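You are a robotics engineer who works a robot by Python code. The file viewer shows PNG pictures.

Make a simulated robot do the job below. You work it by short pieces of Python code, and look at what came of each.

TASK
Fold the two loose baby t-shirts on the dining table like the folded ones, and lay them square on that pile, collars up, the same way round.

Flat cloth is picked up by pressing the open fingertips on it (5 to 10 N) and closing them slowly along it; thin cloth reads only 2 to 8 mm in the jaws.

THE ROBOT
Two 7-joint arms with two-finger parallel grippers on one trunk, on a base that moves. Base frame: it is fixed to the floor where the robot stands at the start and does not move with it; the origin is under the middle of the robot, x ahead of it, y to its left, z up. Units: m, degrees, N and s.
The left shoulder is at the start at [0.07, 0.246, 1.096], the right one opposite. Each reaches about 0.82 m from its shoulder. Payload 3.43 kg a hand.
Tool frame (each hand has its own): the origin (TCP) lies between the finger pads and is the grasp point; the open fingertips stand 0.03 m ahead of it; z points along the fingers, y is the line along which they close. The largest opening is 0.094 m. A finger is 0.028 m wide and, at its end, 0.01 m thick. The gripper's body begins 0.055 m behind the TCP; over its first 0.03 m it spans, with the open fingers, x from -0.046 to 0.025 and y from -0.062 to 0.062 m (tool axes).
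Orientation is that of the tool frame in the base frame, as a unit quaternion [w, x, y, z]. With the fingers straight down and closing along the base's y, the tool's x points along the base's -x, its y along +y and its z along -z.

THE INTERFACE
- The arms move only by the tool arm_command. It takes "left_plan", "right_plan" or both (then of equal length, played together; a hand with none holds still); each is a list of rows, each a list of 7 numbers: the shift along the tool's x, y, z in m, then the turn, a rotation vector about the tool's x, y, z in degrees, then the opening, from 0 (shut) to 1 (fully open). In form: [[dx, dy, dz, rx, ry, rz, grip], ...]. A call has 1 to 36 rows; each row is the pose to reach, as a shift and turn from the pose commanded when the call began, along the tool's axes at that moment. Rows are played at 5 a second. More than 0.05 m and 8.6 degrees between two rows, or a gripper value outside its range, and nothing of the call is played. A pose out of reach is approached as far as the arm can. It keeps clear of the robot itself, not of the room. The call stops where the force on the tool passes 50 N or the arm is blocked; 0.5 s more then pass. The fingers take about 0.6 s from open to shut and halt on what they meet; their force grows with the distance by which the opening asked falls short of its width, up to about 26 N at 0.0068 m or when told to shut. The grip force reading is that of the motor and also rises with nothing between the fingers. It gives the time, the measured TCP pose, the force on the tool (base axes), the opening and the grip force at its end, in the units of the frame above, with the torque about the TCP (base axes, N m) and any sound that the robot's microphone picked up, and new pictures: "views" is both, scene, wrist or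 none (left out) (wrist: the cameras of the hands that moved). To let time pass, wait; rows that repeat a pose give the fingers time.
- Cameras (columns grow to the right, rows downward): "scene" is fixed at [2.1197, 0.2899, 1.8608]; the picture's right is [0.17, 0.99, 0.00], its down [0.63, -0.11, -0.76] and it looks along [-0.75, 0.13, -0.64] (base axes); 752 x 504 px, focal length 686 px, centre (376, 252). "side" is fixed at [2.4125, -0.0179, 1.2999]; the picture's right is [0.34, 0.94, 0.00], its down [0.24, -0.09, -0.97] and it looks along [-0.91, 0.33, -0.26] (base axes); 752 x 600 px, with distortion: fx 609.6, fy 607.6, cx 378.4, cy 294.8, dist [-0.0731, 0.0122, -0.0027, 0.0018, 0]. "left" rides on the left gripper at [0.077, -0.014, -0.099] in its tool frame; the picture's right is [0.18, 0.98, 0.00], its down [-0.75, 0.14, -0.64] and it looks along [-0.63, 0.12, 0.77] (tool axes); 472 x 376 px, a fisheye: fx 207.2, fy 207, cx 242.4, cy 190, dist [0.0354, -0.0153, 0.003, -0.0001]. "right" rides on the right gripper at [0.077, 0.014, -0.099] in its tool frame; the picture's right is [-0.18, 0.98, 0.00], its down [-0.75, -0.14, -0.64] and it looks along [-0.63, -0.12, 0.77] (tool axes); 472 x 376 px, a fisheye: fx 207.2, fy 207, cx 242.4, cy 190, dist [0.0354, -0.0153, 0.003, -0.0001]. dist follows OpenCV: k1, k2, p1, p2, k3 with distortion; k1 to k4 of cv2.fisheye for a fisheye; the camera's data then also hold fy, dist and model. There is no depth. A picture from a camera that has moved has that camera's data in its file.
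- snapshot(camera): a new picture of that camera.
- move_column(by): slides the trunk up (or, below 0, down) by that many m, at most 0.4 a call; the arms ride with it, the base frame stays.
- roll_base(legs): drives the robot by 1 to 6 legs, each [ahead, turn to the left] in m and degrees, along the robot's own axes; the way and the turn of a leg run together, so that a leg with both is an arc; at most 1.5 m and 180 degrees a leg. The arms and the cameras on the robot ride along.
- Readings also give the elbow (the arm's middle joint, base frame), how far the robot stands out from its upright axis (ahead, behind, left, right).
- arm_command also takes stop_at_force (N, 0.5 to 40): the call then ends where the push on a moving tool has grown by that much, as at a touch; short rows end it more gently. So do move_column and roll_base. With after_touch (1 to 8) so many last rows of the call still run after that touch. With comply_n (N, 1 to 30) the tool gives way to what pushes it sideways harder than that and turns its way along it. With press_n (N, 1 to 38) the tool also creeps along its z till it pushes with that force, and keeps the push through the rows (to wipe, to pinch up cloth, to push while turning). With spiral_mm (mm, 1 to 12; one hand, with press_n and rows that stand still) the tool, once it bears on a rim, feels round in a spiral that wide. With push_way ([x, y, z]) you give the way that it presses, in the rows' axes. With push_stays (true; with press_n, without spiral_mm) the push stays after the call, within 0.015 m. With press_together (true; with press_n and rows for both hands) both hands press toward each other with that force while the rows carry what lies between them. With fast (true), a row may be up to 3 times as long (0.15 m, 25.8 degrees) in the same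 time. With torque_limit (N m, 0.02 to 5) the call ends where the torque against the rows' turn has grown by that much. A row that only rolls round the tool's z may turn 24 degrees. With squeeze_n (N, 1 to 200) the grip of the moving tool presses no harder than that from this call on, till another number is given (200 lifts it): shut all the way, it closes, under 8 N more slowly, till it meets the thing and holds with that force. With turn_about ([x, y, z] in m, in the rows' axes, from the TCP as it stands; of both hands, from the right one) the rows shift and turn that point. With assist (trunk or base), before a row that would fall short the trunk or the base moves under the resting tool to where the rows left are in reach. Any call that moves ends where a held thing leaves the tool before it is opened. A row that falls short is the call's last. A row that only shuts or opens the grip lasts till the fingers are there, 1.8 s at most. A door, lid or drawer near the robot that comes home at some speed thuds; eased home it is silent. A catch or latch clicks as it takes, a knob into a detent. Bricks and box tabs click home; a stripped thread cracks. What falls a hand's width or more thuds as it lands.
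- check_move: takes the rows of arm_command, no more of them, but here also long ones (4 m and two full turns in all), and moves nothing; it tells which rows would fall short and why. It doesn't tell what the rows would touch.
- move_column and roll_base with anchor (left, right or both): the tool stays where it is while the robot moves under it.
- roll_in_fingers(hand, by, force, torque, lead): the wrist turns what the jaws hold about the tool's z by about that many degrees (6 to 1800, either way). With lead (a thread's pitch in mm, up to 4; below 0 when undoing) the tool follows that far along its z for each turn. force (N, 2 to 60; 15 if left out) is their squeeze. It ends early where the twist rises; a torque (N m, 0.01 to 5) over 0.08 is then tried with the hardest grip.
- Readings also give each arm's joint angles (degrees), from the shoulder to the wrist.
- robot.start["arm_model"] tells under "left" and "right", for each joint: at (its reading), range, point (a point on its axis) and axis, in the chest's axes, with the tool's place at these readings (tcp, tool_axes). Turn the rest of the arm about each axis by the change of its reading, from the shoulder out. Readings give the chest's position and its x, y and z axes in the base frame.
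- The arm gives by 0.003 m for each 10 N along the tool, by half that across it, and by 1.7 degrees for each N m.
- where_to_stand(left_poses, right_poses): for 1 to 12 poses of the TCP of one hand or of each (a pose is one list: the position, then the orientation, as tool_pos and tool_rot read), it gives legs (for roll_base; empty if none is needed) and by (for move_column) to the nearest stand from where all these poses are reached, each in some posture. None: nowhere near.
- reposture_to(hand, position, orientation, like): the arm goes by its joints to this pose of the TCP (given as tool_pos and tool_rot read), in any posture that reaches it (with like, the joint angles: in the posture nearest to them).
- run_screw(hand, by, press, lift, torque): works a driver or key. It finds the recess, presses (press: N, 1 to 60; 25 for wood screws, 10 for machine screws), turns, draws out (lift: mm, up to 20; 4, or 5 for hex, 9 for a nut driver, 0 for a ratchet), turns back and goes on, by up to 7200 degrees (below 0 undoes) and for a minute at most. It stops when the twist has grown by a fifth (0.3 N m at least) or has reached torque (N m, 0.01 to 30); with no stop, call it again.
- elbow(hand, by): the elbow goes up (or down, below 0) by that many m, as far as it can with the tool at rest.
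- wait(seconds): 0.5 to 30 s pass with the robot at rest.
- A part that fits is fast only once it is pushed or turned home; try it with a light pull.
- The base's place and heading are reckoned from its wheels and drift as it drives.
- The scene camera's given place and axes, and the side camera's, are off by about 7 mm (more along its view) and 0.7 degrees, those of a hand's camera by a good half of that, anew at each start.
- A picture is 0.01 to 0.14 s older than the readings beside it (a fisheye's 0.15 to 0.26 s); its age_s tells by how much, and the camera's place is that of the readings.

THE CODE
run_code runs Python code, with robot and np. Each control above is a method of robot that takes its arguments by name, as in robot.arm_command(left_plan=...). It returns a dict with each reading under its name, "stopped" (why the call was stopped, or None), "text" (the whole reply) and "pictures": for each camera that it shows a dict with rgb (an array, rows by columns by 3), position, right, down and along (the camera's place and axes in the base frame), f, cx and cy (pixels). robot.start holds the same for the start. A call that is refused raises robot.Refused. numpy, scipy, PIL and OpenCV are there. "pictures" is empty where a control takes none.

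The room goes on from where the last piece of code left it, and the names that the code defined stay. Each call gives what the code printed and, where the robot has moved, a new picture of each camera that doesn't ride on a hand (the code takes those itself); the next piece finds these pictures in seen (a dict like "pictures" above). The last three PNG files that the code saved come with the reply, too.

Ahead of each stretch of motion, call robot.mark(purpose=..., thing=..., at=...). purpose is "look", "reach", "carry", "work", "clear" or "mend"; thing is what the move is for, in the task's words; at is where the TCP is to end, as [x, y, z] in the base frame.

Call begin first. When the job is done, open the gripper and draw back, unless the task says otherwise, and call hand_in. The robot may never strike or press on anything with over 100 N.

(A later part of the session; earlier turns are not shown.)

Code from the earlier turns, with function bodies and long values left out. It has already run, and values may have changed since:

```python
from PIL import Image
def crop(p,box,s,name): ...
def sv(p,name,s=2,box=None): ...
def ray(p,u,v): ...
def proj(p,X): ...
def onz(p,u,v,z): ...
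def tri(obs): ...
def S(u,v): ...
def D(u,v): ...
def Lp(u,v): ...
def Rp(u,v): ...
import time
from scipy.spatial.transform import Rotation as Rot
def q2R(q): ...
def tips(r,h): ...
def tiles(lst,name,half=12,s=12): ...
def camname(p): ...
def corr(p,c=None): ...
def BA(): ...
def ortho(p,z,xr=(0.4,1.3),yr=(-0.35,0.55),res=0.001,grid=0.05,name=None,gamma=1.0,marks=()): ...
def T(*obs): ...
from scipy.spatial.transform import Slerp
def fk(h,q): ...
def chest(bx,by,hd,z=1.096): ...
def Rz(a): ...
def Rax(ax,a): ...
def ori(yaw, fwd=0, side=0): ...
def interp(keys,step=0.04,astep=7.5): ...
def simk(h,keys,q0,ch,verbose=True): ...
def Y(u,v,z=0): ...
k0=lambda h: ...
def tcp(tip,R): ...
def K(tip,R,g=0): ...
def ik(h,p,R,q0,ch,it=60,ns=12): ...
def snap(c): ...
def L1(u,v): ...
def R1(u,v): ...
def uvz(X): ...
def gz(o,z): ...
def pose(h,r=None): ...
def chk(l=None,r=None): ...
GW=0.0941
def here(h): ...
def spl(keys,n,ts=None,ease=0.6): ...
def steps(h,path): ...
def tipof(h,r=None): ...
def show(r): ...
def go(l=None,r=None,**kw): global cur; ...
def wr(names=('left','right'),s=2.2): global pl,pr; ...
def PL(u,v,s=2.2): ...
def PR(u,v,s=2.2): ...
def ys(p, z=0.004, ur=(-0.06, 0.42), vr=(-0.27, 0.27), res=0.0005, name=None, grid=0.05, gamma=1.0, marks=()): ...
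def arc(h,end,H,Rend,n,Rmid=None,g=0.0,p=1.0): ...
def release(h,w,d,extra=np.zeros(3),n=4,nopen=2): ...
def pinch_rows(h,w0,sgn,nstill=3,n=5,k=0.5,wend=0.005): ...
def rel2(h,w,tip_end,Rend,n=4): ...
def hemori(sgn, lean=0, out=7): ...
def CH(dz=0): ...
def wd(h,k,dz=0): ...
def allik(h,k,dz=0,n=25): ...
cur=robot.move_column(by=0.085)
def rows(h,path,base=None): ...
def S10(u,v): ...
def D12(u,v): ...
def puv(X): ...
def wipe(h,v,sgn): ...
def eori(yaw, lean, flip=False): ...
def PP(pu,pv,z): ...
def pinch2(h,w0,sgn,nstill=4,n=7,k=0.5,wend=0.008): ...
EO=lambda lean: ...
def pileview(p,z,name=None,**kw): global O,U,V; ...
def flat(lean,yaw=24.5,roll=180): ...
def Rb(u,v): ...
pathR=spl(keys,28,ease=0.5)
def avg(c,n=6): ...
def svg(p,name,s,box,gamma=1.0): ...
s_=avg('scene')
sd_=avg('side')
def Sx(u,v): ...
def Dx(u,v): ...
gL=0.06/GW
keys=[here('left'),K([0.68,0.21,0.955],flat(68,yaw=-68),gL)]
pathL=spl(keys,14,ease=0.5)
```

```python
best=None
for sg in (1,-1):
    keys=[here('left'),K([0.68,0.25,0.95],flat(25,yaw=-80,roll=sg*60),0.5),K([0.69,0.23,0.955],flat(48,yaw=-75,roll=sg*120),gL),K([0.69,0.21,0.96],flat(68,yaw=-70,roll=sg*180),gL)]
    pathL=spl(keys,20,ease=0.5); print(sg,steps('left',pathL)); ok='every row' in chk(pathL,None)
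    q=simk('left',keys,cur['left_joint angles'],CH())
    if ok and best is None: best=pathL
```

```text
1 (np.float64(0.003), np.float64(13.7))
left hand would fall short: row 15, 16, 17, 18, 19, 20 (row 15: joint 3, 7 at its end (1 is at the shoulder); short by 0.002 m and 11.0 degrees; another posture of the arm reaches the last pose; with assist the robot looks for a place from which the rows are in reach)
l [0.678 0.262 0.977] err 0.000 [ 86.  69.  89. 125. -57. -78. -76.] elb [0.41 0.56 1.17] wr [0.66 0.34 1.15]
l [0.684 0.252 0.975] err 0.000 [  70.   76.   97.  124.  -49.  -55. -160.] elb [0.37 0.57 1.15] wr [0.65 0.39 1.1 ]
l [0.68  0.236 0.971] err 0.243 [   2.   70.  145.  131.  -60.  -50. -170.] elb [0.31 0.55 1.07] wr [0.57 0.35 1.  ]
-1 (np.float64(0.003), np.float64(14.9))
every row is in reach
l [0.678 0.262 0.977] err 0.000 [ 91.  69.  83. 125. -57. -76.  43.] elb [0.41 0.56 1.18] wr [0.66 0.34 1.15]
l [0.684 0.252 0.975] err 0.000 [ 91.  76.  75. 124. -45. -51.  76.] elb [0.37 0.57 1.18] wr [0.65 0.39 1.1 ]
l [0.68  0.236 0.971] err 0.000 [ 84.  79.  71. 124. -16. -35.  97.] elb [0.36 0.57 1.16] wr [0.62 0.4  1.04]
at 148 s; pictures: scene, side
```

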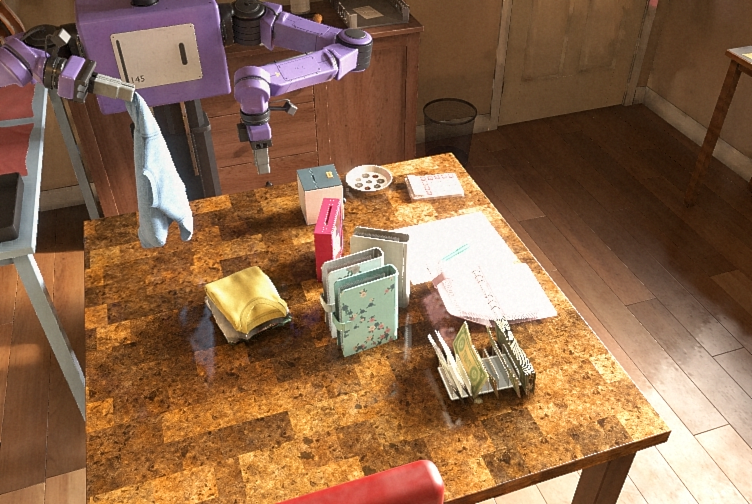

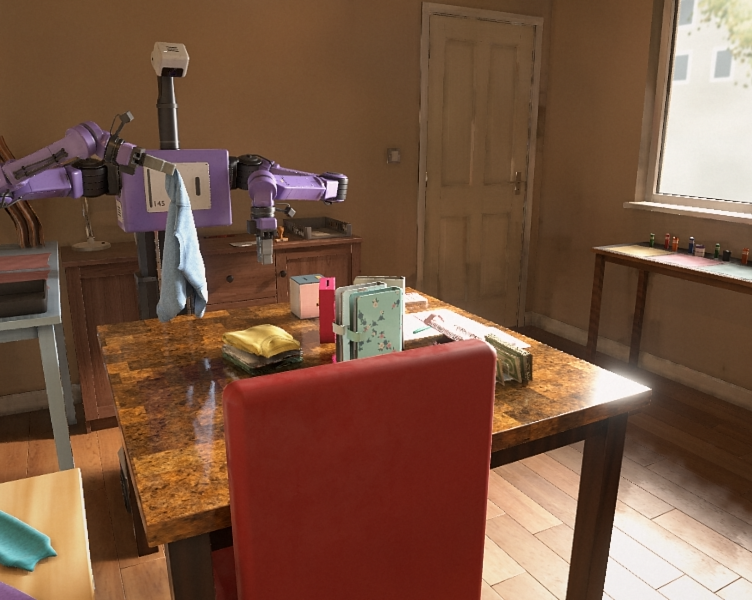

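```python
keys=[here('left'),K([0.67,0.25,0.95],flat(25,yaw=-80,roll=-60),0.5),K([0.675,0.23,0.96],flat(50,yaw=-75,roll=-120),gL),K([0.675,0.20,0.97],flat(74,yaw=-68,roll=-180),gL)]
pathL=spl(keys,20,ease=0.5)
if 'every row' in chk(pathL,None):
    robot.mark(purpose='reach',thing='hem corner of the hanging blue t-shirt',at=[0.72,0.08,0.96])
    go(pathL,None,fast=True); wr(('left',),2.6)
```

```text
every row is in reach
t 152.0 stopped None
  left tip [0.6752 0.1998 0.9698] uvz [0.1761 0.1604 0.2103] F [1.2, 1.7, -1.5] w 0.0592 gf 0.0 q [53, 83, 99, 128, -14, -32, 90] elb [0.332, 0.57, 1.145]
  right tip [0.763  0.032  1.2185] uvz [ 0.2403 -0.0178  0.459 ] F [1.2, -0.9, -0.9] w 0.0032 gf 9.6 q [77, 69, 125, 123, 111, 54, -41] elb [0.583, -0.439, 1.168]
   ["left joints allow a turn about the tool's z of: [270.0, -80.0]"]
at 152 s; pictures: scene, side, l.png
```

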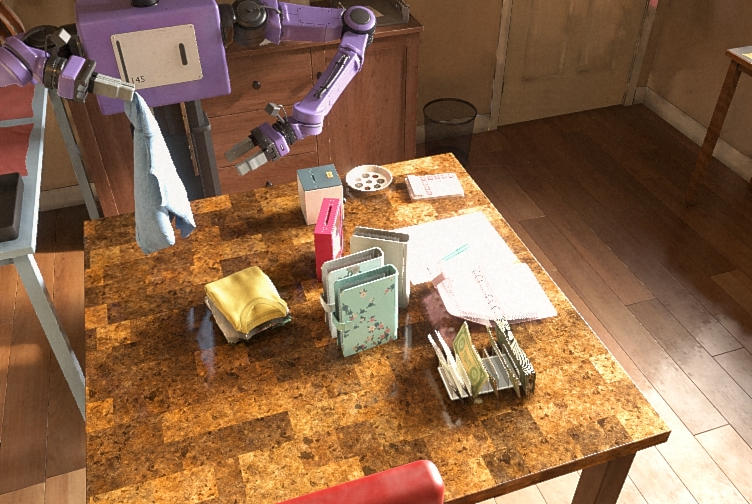

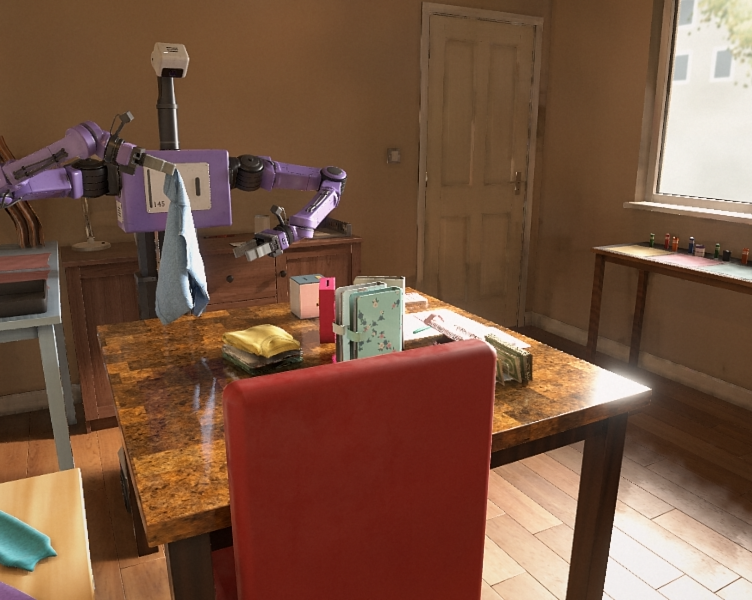

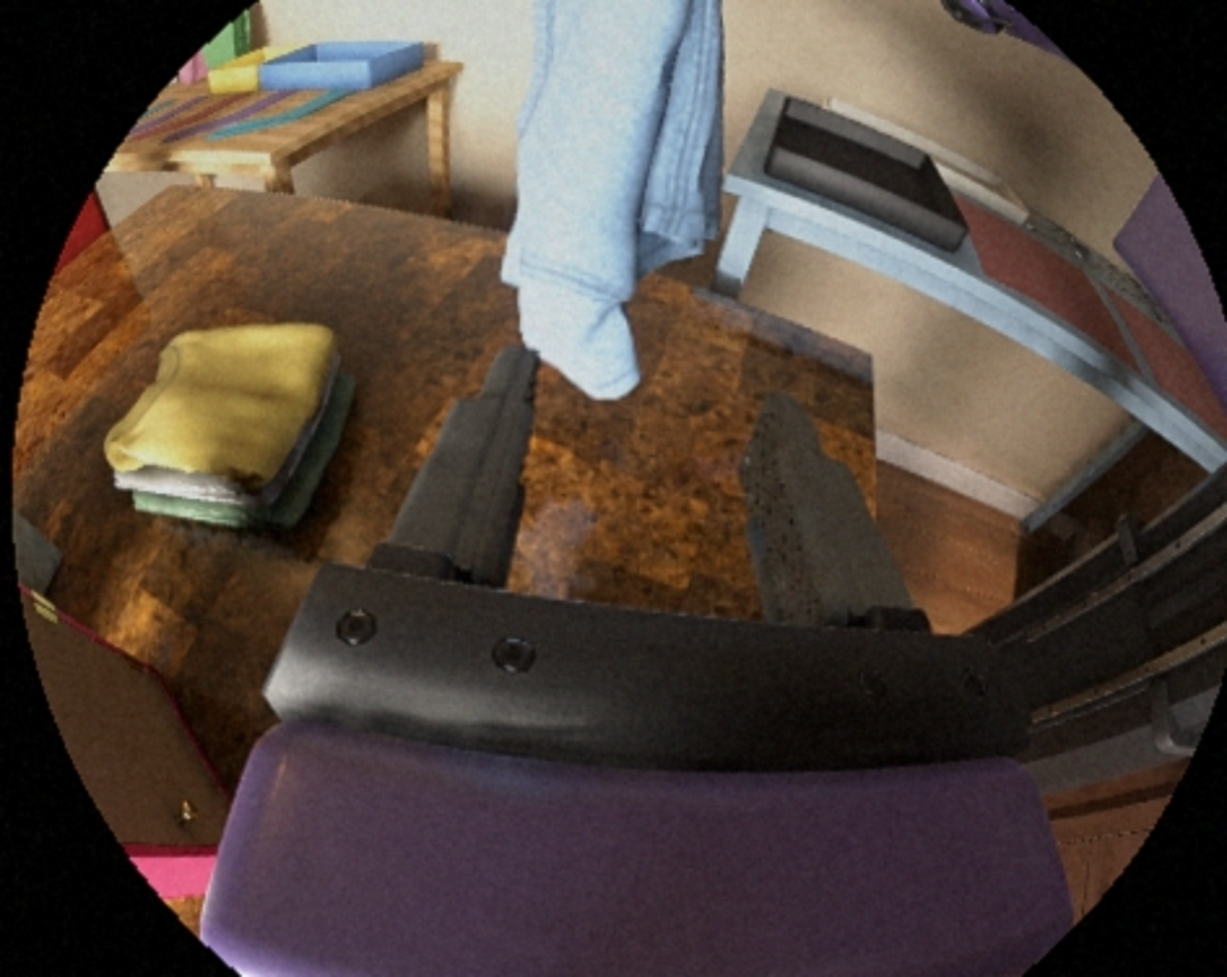

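```python
ims=[]
for i in range(3):
    r_=robot.snapshot(camera='left'); p=r_['pictures']['left']; p['name']='left'; print(r_.get('taken'))
    ims.append(np.array(Image.fromarray(p['rgb']).crop((185,0,295,160)).resize((660,960),Image.LANCZOS))); time.sleep(0.3)
pl=p
Image.fromarray((255*(np.hstack(ims[1:])/255.)**1.6).astype(np.uint8)).save('l.png')
s_=snap('scene'); sd_=snap('side')
svg(s_,'a.png',6,(110,80,210,260),1.5); svg(sd_,'b.png',6,(140,155,225,335),1.1)
```

```text
at 152 s; pictures: l.png, a.png, b.png
```

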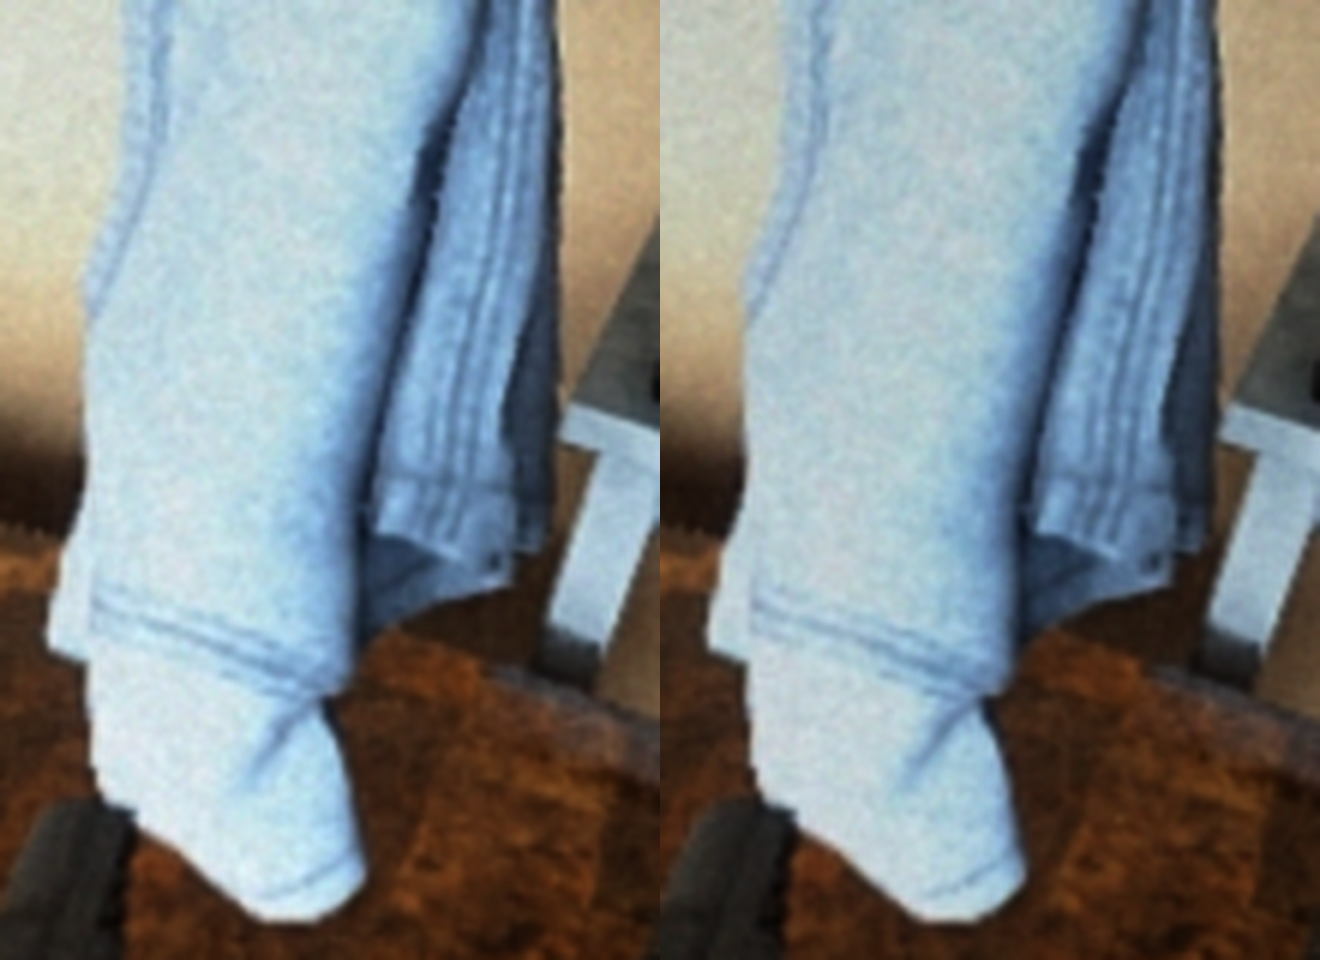

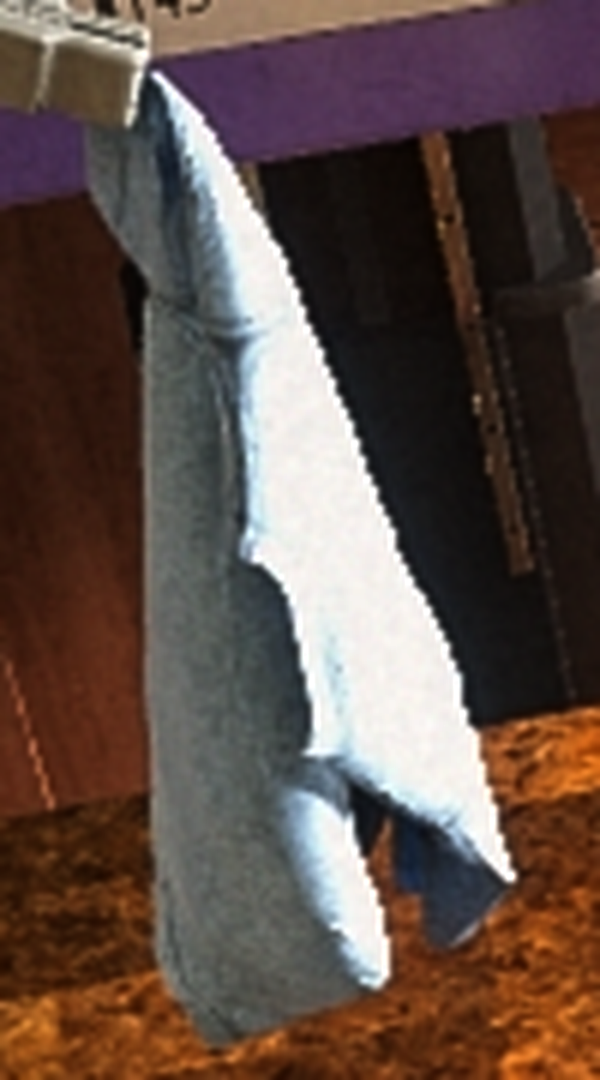

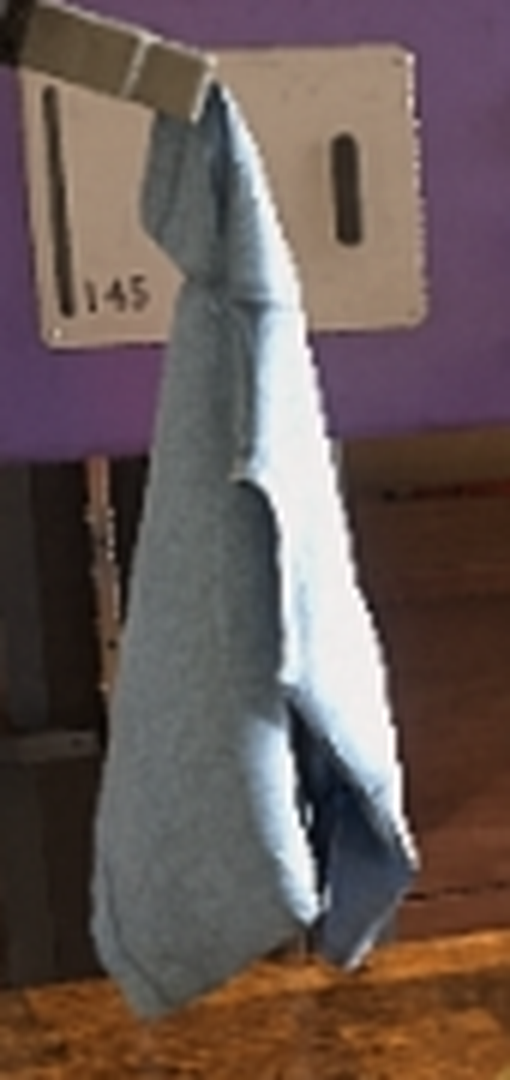

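```python
cur=robot.wait(seconds=5)
ims=[]
for i in range(3):
    p=snap('left'); ims.append(np.array(Image.fromarray(p['rgb']).crop((185,0,295,160)).resize((440,640),Image.LANCZOS)))
    if i<2: cur=robot.wait(seconds=0.6)
pl=p
Image.fromarray((255*(np.hstack(ims)/255.)**1.6).astype(np.uint8)).save('l.png')
s_=snap('scene'); sd_=snap('side')
svg(s_,'a.png',6,(110,80,210,260),1.2); svg(sd_,'b.png',6,(140,155,225,335),1.0)
```

```text
at 158 s; pictures: scene, side, l.png, a.png, b.png
```

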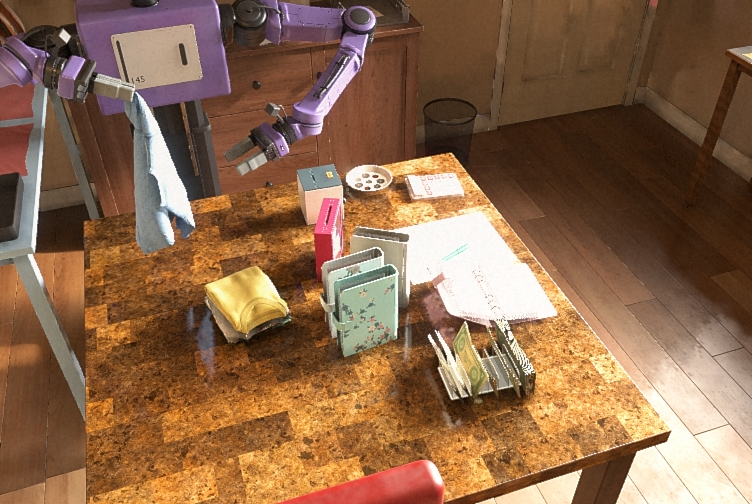

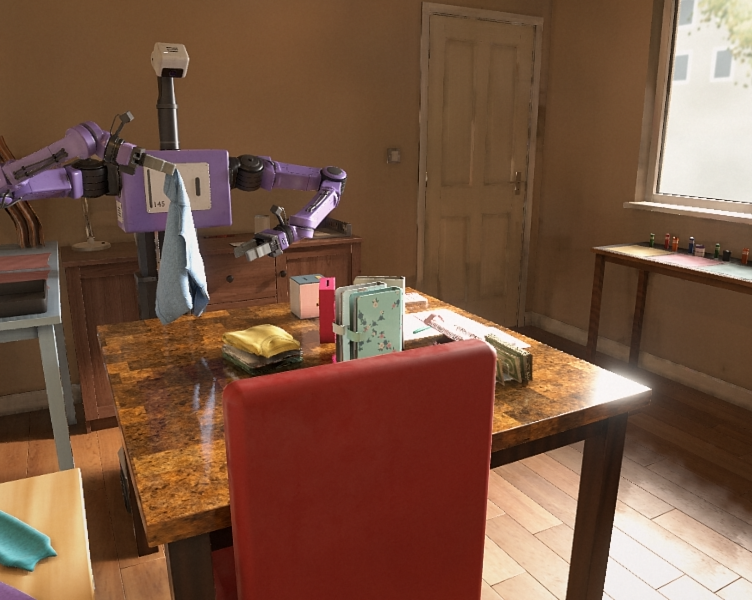

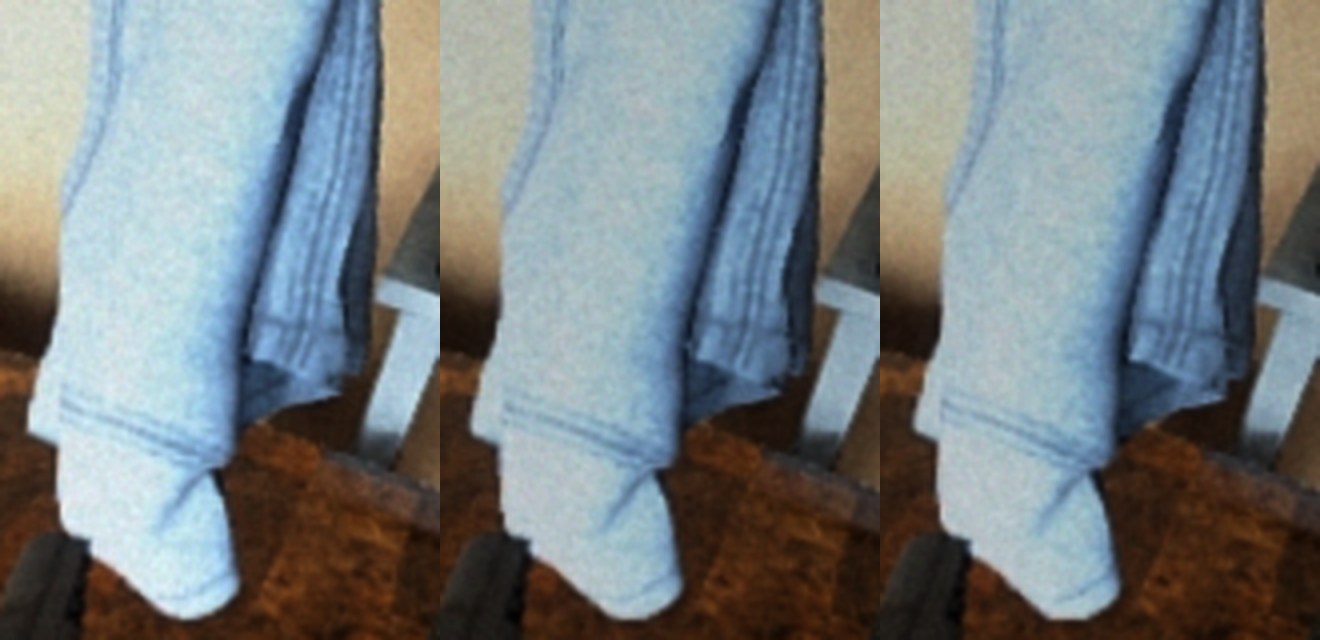

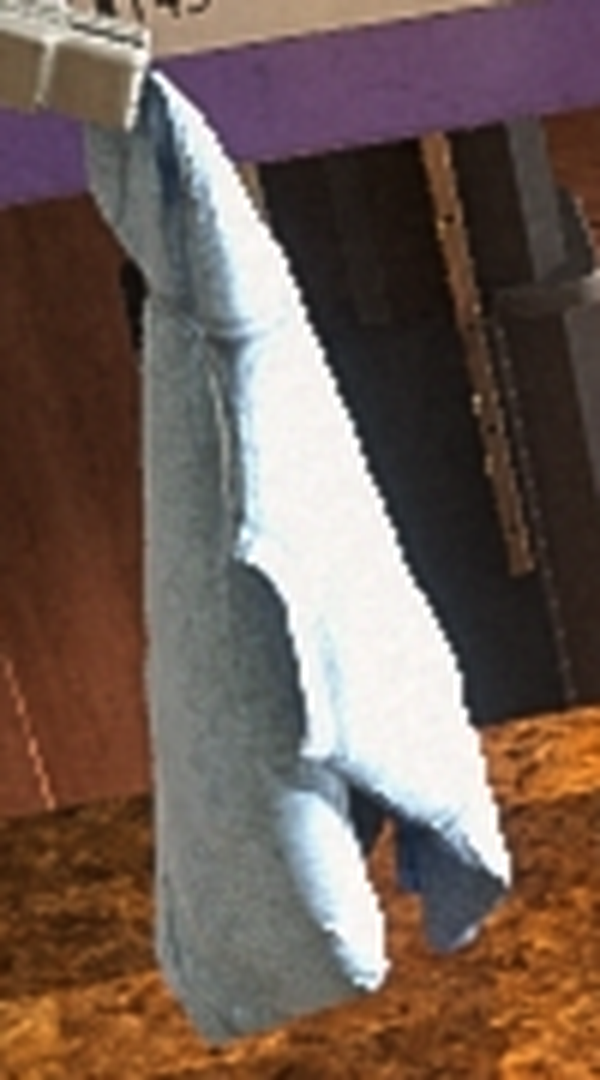

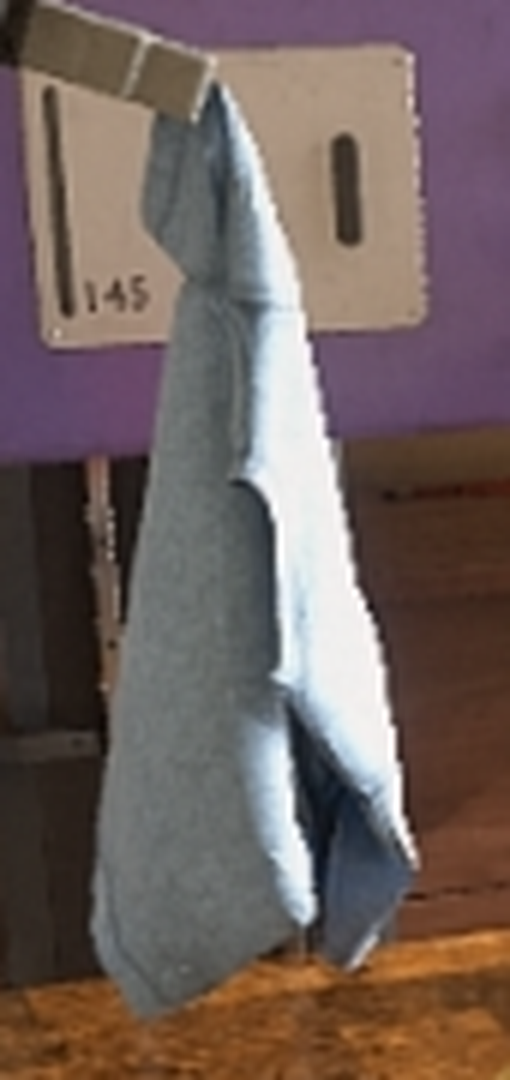

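```python
tR=tipof('right'); cpl=corr(pl)
o,d=ray(cpl,260,92); print(o.round(3),d.round(3))
for t in np.arange(0.2,0.42,0.02):
    X=o+d*t; print(round(t,2),X.round(3),'dist to grip',np.linalg.norm(X-tR).round(3),(proj(corr(s_),X)-[110,80])*6//1,(proj(corr(sd_),X)-[140,155])*6//1)
def Sx(u,v): return (s_,110+u/6,80+v/6)
def Dx(u,v): return (sd_,140+u/6,155+v/6)
def Lx(u,v): return (pl,185+(u-880)/4,v/4)
for n,obs in [('collar bot',[Sx(300,755),Dx(272,680),Lx(940,195)]),('cuffB',[Sx(450,950),Dx(345,968),Lx(1065,620)]),('shoulderB',[Sx(510,880),Dx(418,865),Lx(1110,462)]),('hemB',[Sx(212,1045),Dx(148,1022)]),('lobe',[Sx(380,985),Dx(315,918),Lx(915,432)]),('hemleft',[Sx(158,950),Dx(92,930)])]:
    X,e=T(*obs); print(n,X.round(3),e,(proj(cpl,X)-[185,0])*4+[880,0])
```

```text
[0.651 0.302 1.082] [ 0.217 -0.859 -0.464]
0.2 [0.695 0.13  0.989] dist to grip 0.258 [545. 519.] [456. 579.]
0.22 [0.699 0.113 0.98 ] dist to grip 0.26 [504. 550.] [420. 602.]
0.24 [0.704 0.096 0.971] dist to grip 0.263 [464. 580.] [385. 626.]
0.26 [0.708 0.079 0.961] dist to grip 0.267 [423. 610.] [348. 650.]
0.28 [0.712 0.061 0.952] dist to grip 0.273 [383. 641.] [312. 674.]
0.3 [0.717 0.044 0.943] dist to grip 0.28 [343. 671.] [275. 699.]
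0.32 [0.721 0.027 0.934] dist to grip 0.288 [302. 702.] [238. 723.]
0.34 [0.725 0.01  0.924] dist to grip 0.297 [262. 732.] [201. 748.]
0.36 [ 0.73  -0.007  0.915] dist to grip 0.308 [222. 762.] [164. 773.]
0.38 [ 0.734 -0.024  0.906] dist to grip 0.319 [181. 793.] [126. 798.]
0.4 [ 0.738 -0.042  0.897] dist to grip 0.331 [141. 823.] [ 88. 824.]
collar bot [0.821 0.04  0.976] [0.0014, 0.0022, 0.0012] [940.18082816 198.09636932]
cuffB [0.734 0.063 0.817] [0.0028, 0.0023, 0.0021] [1060.47808836  621.81427262]
shoulderB [0.743 0.085 0.878] [0.0228, 0.0183, 0.0396] [1033.09696627  537.02342003]
hemB [ 0.785 -0.026  0.817] [0.0026, 0.0026] [1052.23856365  477.72348442]
lobe [0.824 0.048 0.869] [0.0006, 0.0021, 0.0027] [911.06111151 436.69245323]
hemleft [ 0.766 -0.043  0.855] [0.0007, 0.0007] [1111.71272594  417.58739646]
at 158 s; pictures: none, as the robot has not moved
```

```python
plA=pl
Cn=np.array([0.715,0.045,0.96]); RLa=flat(76,yaw=-50); gL=0.045/GW
pathL=spl([here('left'),K(Cn-0.075*RLa[:,2],RLa,gL)],8,ease=0.5); print(steps('left',pathL))
if 'every row' in chk(pathL+[K(Cn+0.03*RLa[:,2],RLa,gL)],None):
    go(pathL,None); wr(('left',),2.6); svg(pl,'a.png',5,(160,0,360,200),1.5)
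```

```text
(np.float64(0.019), np.float64(3.3))
every row is in reach
t 160.3 stopped None
  left tip [0.6674 0.1011 0.9781] uvz [0.155  0.0636 0.2186] F [1.9, 1.9, -1.3] w 0.0444 gf 0.0 q [62, 70, 80, 144, -33, 21, 82] elb [0.39, 0.558, 1.118]
  right tip [0.7631 0.032  1.2185] uvz [ 0.2404 -0.0178  0.459 ] F [1.1, -0.9, -0.8] w 0.0032 gf 9.6 q [77, 69, 125, 123, 111, 54, -41] elb [0.583, -0.439, 1.168]
   ["left joints allow a turn about the tool's z of: [300.0, -180.0]"]
at 161 s; pictures: scene, side, l.png, a.png
```

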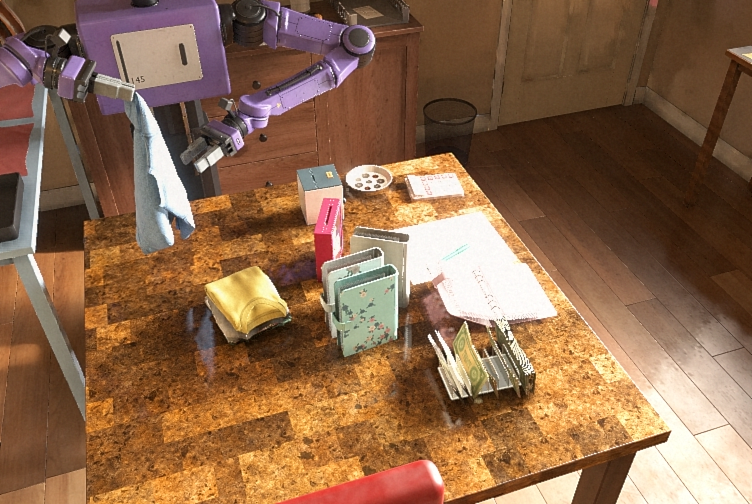

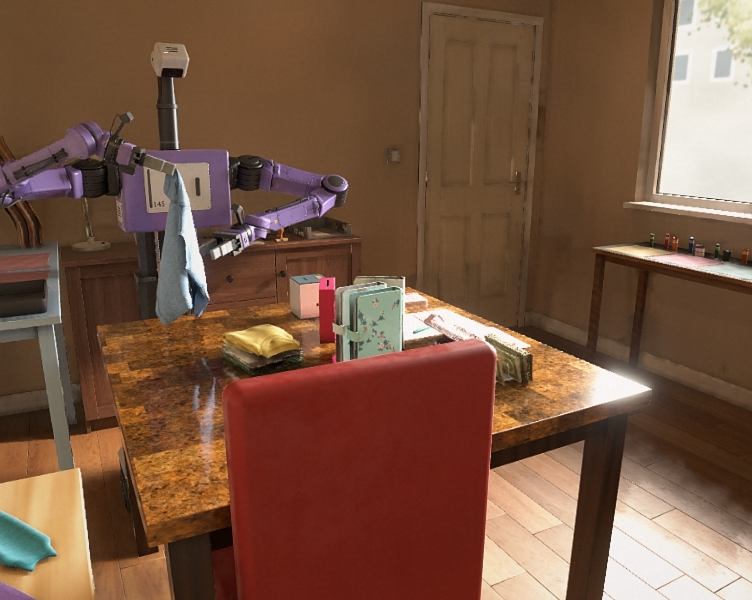

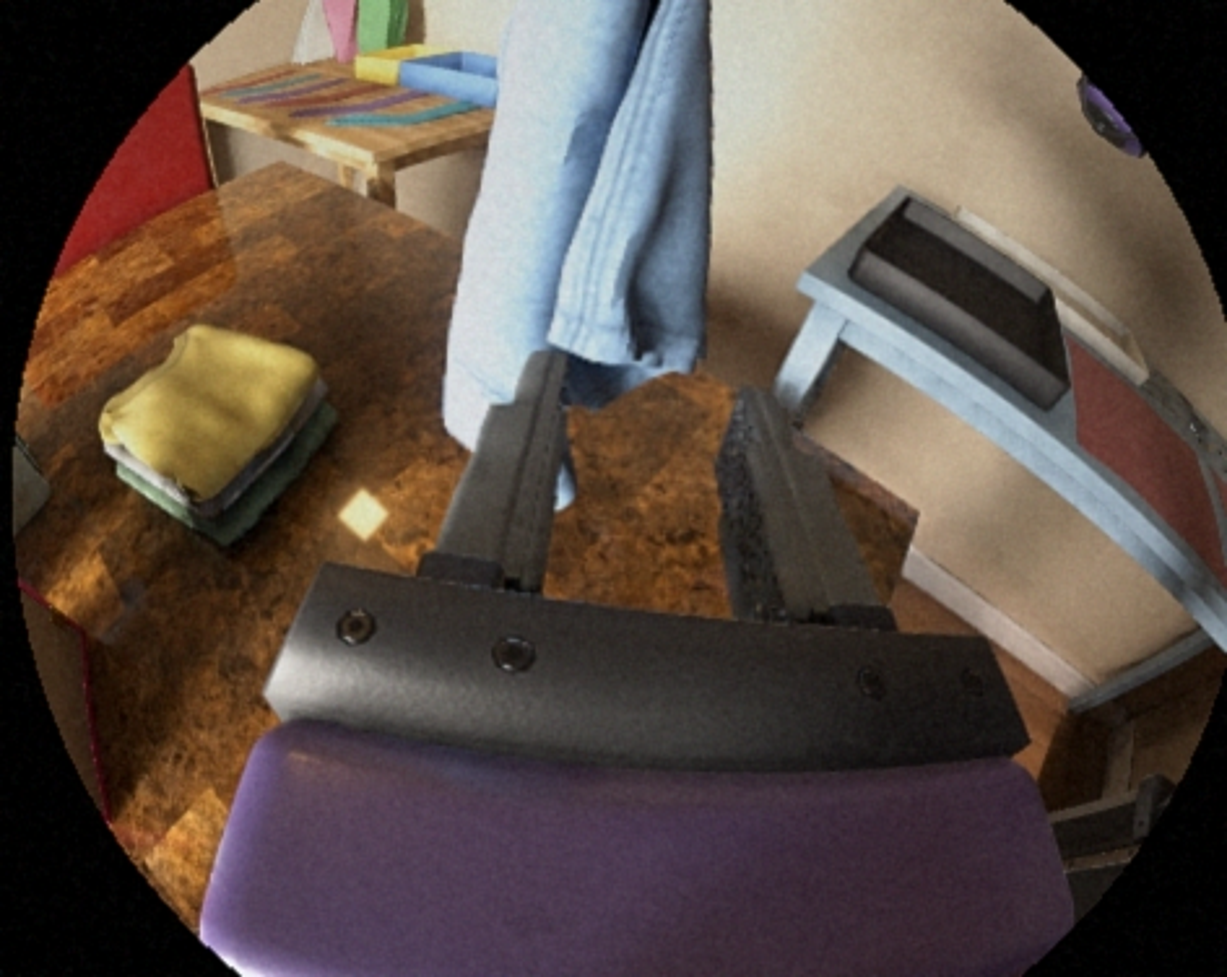

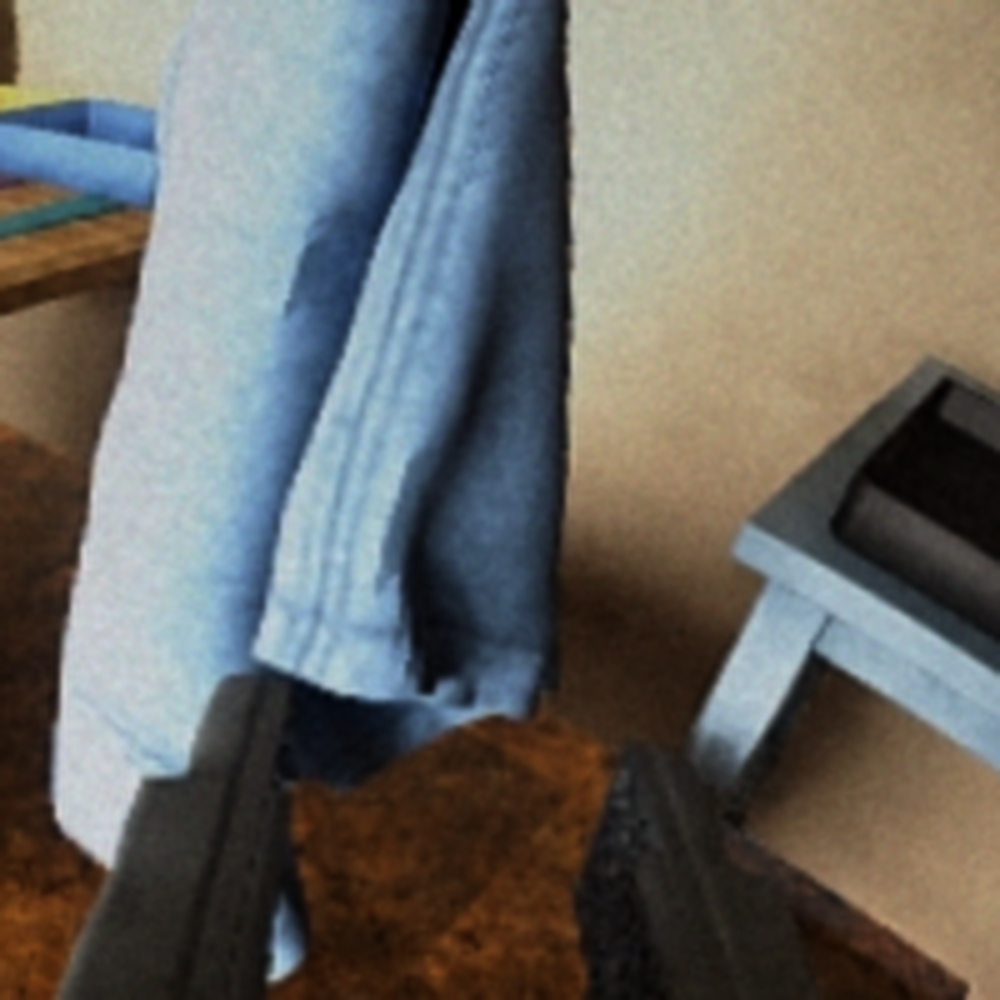

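```python
def LA(u,v): return (plA,185+(u-880)/4,v/4)
def LB(u,v): return (pl,160+u/5,v/5)
for n,obs in [('seam end',[LA(1174,367),LB(312,678)]),('seam x hemline',[LA(1181,325),LB(322,615)]),('left',[LA(1130,357),LB(252,655)]),('right',[LA(1218,385),LB(420,695)]),('far right',[LA(1252,368),LB(552,690)]),('panel edge',[LA(1175,130),LB(330,220)])]:
    X,e=T(*obs); print(n,X.round(3),e)
```

```text
seam end [0.71  0.08  0.962] [0.0005, 0.0005]
seam x hemline [0.712 0.078 0.975] [0.0003, 0.0003]
left [0.723 0.083 0.961] [0.0002, 0.0002]
right [0.701 0.055 0.95 ] [0.0019, 0.0019]
far right [0.698 0.005 0.933] [0.0014, 0.0014]
panel edge [0.73  0.07  1.035] [0.0061, 0.0061]
at 161 s; pictures: none, as the robot has not moved
```

```python
RLa=flat(78,yaw=-66); tg=np.array([0.7145,0.053,0.984])
pathL=spl([here('left'),K(tg-0.048*RLa[:,2],RLa,gL),K(tg,RLa,gL)],10,ts=[0,1,2],ease=0.5); print(steps('left',pathL))
if 'every row' in chk(pathL,None):
    go(pathL,None); pl=snap('left'); svg(pl,'a.png',5,(160,0,360,220),1.3)
```

```text
(np.float64(0.012), np.float64(4.6))
every row is in reach
t 163.1 stopped None
  left tip [0.7152 0.0529 0.9845] uvz [0.1958 0.0094 0.225 ] F [1.0, 1.7, -1.6] w 0.0444 gf 0.1 q [69, 55, 83, 126, -22, -2, 89] elb [0.46, 0.529, 1.111]
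  right tip [0.7633 0.0319 1.2184] uvz [ 0.2406 -0.0179  0.4589] F [1.2, -0.9, -1.0] w 0.0032 gf 9.7 q [77, 69, 125, 123, 111, 54, -41] elb [0.583, -0.439, 1.168]
   ["left joints allow a turn about the tool's z of: [320.0, -180.0]"]
at 163 s; pictures: scene, side, a.png
```

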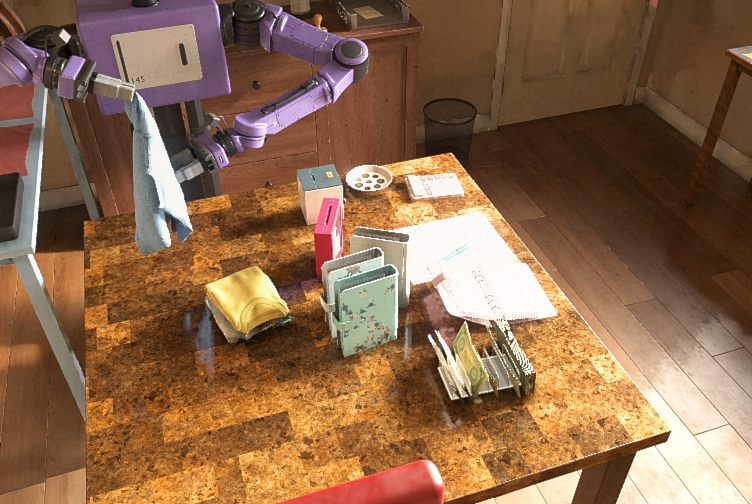

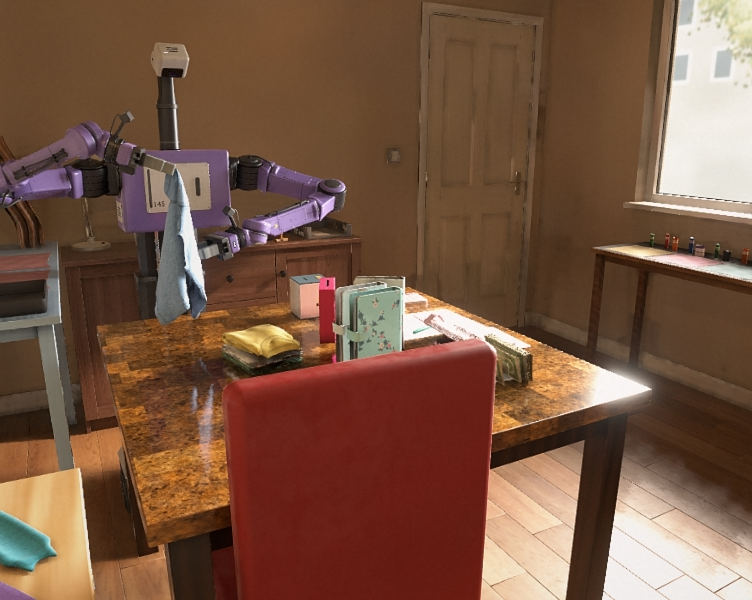

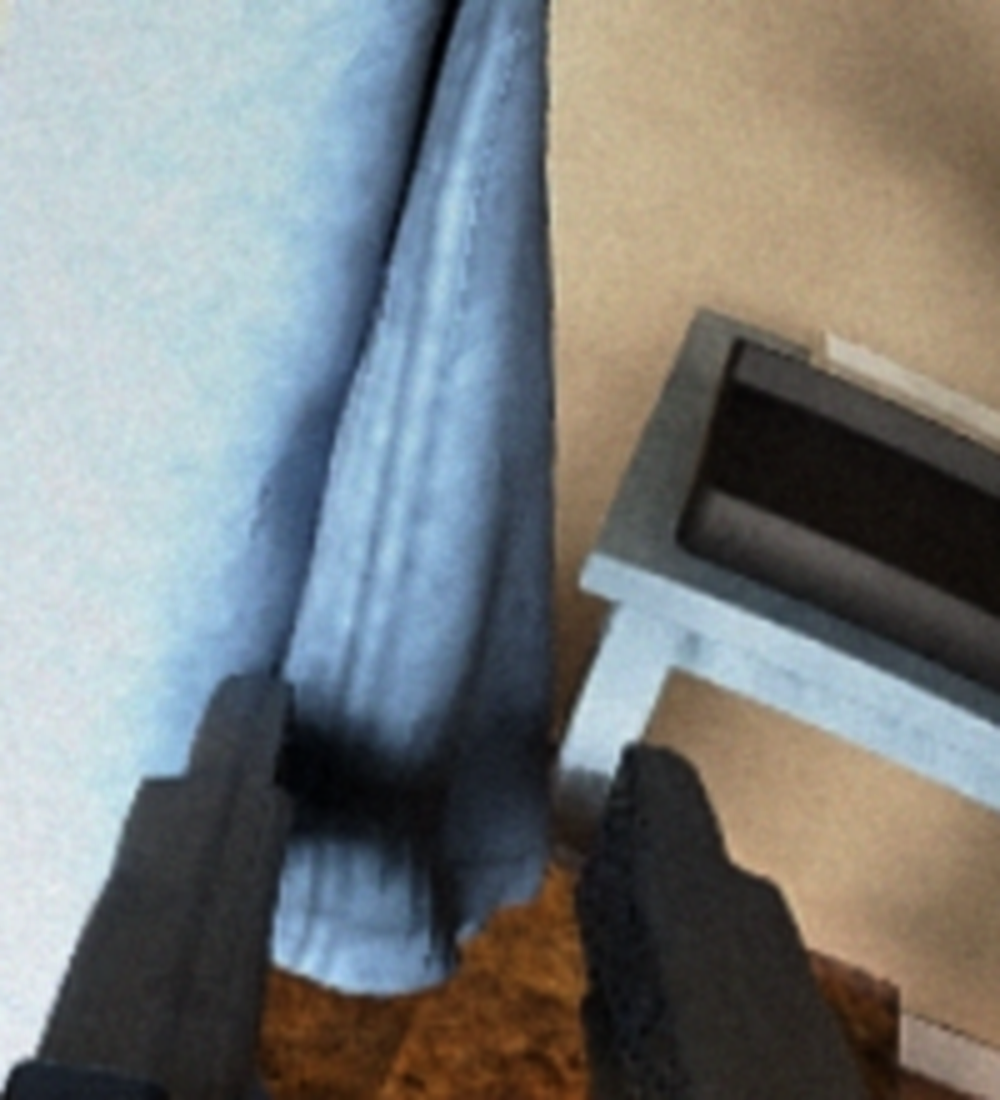

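```python
def LB(u,v): return (pl,160+u/5,v/5)
P0,R0=pose('left')
def intool(X,h='left'): P0,R0=pose(h); return (R0.T@(np.array(X)-P0)).round(4)
for n,o,z in [('seam end',LB(312,985),0.961),('seam hemline',LB(316,925),0.974),('right',LB(455,965),0.952)]:
    X=gz(o,z); print(n,X.round(3),intool(X))
```

```text
seam end [0.718 0.075 0.961] [-0.0268 -0.0119  0.0163]
seam hemline [0.72  0.074 0.974] [-0.0139 -0.0128  0.0147]
right [0.702 0.051 0.952] [-0.0327  0.0122  0.033 ]
at 163 s; pictures: none, as the robot has not moved
```

```python
P0,R0=pose('left')
pathL=[(P0+R0@np.array([0,-0.002*i/2,0.009*min(1,i/2)]),R0,g) for i,g in zip([1,2,3,4,4],[0.42,0.3,0.16,0,0])]
go(pathL,None); pl=snap('left'); svg(pl,'a.png',5,(160,0,360,220),1.3)
```

```text
t 166.5 stopped None
  left tip [0.7222 0.0467 0.9821] uvz [0.2019 0.0023 0.2226] F [0.9, 1.9, -1.5] w 0.0024 gf 25.9 q [69, 53, 83, 124, -22, -2, 89] elb [0.469, 0.524, 1.109]
  right tip [0.763  0.032  1.2185] uvz [ 0.2403 -0.0178  0.459 ] F [1.0, -1.0, -1.0] w 0.0032 gf 9.2 q [77, 69, 125, 123, 111, 54, -41] elb [0.583, -0.439, 1.168]
   ["left joints allow a turn about the tool's z of: [320.0, -180.0]"]
at 167 s; pictures: scene, side, a.png
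```

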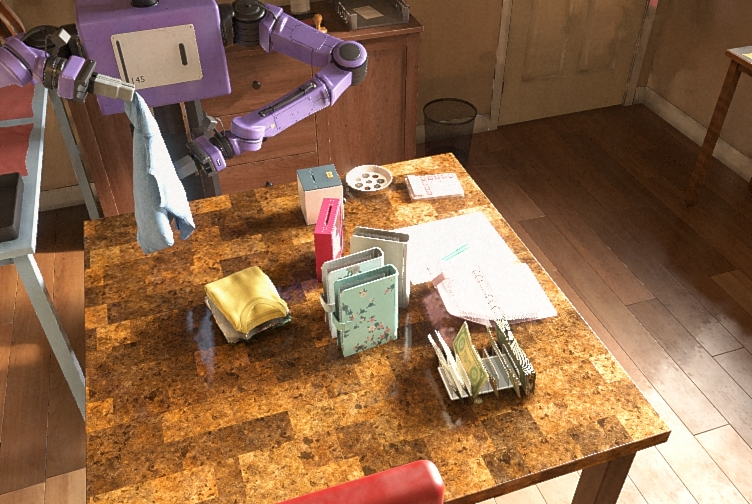

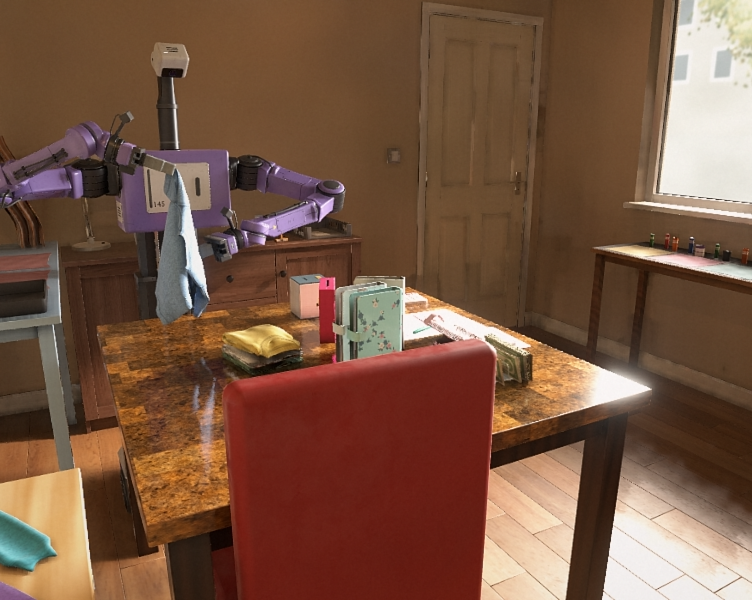

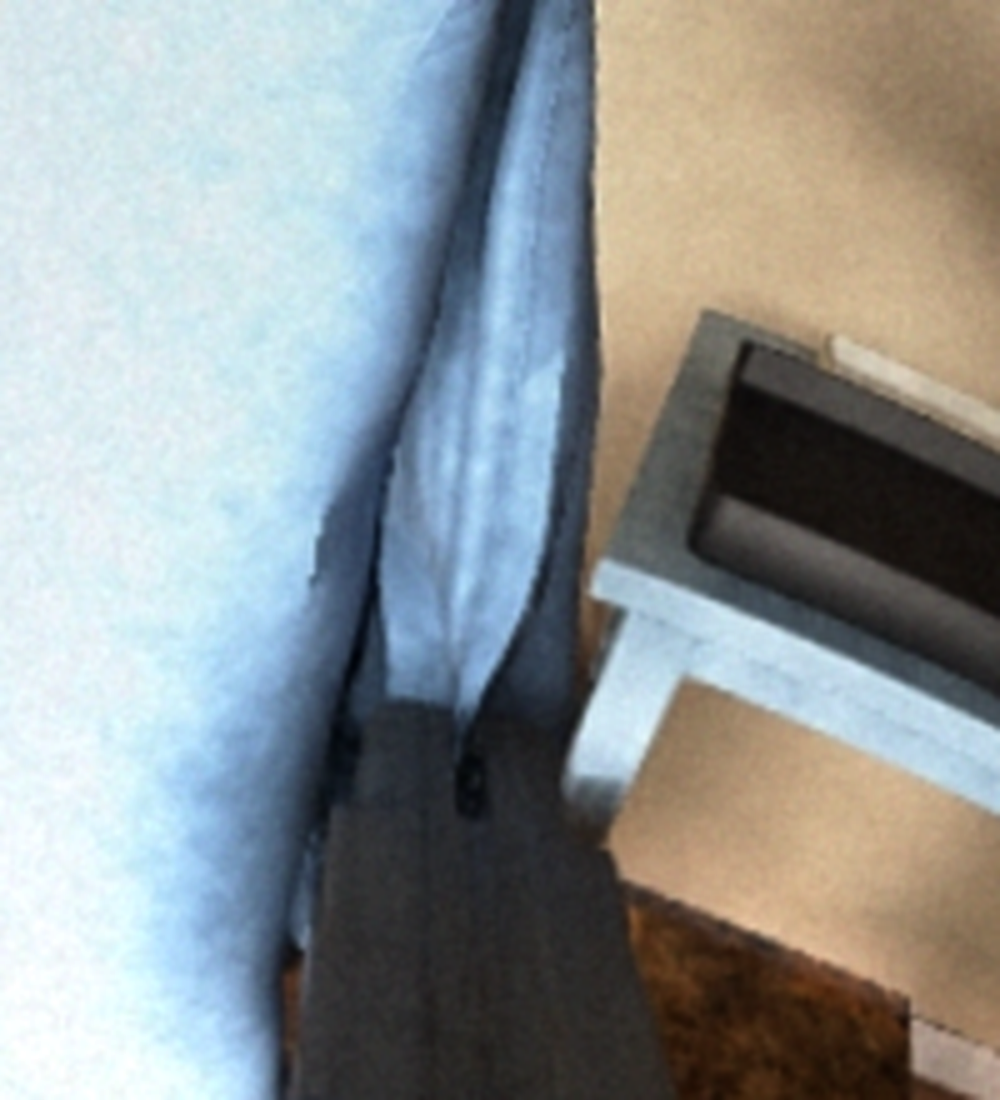

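```python
tL=tipof('left'); tR=tipof('right'); print(np.linalg.norm(tL-tR))
tR1=np.array([0.80,-0.10,1.212]); d1=np.array([-0.12,0.99,0.09]); d1/=np.linalg.norm(d1); d0=(tL-tR)/np.linalg.norm(tL-tR)
RL1=flat(32,yaw=-82); RR1=flat(45,yaw=95)
n=24; pathL=[];pathR=[]
sL=Slerp([0,1],Rot.from_matrix([pose('left')[1],RL1])); sR=Slerp([0,1],Rot.from_matrix([pose('right')[1],RR1])); om=np.arccos(d0@d1)
for i in range(1,n+1):
    s=i/n; s=min(1,s-0.6*np.sin(2*np.pi*s)/(2*np.pi))
    d=(np.sin((1-s)*om)*d0+np.sin(s*om)*d1)/np.sin(om); r_=tR*(1-s)+tR1*s; Ln=0.238-0.004*np.sin(np.pi*s)-0.004*s
    pathR.append(K(r_,sR(s).as_matrix())); pathL.append(K(r_+Ln*d,sL(s).as_matrix()))
print(steps('left',pathL),steps('right',pathR))
if 'every row' in chk(pathL,pathR):
    robot.mark(purpose='work',thing='spread the blue t-shirt between the hands',at=list(pathL[-1][0]))
    go(pathL,pathR); wr()
    sd_=snap('side'); svg(sd_,'b.png',5,(100,130,280,345),1.0)
```

```text
0.24028928727773632
(np.float64(0.022), np.float64(3.2)) (np.float64(0.009), np.float64(1.8))
every row is in reach
t 172.8 stopped None
  left tip [0.7712 0.1299 1.2331] uvz [0.2617 0.0781 0.4736] F [0.8, -1.1, -1.4] w 0.0024 gf 26.3 q [147, 27, 54, 88, 6, -82, 152] elb [0.467, 0.418, 1.396]
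  right tip [ 0.8006 -0.0995  1.2116] uvz [ 0.2597 -0.1531  0.4521] F [0.6, 1.3, 0.2] w 0.0032 gf 8.8 q [92, 68, 118, 100, 97, 106, -76] elb [0.586, -0.436, 1.201]
   ["left joints allow a turn about the tool's z of: [360.0, -50.0]", "right joints allow a turn about the tool's z of: [250.0, -90.0]"]
at 174 s; pictures: scene, side, l.png, r.png, b.png
```

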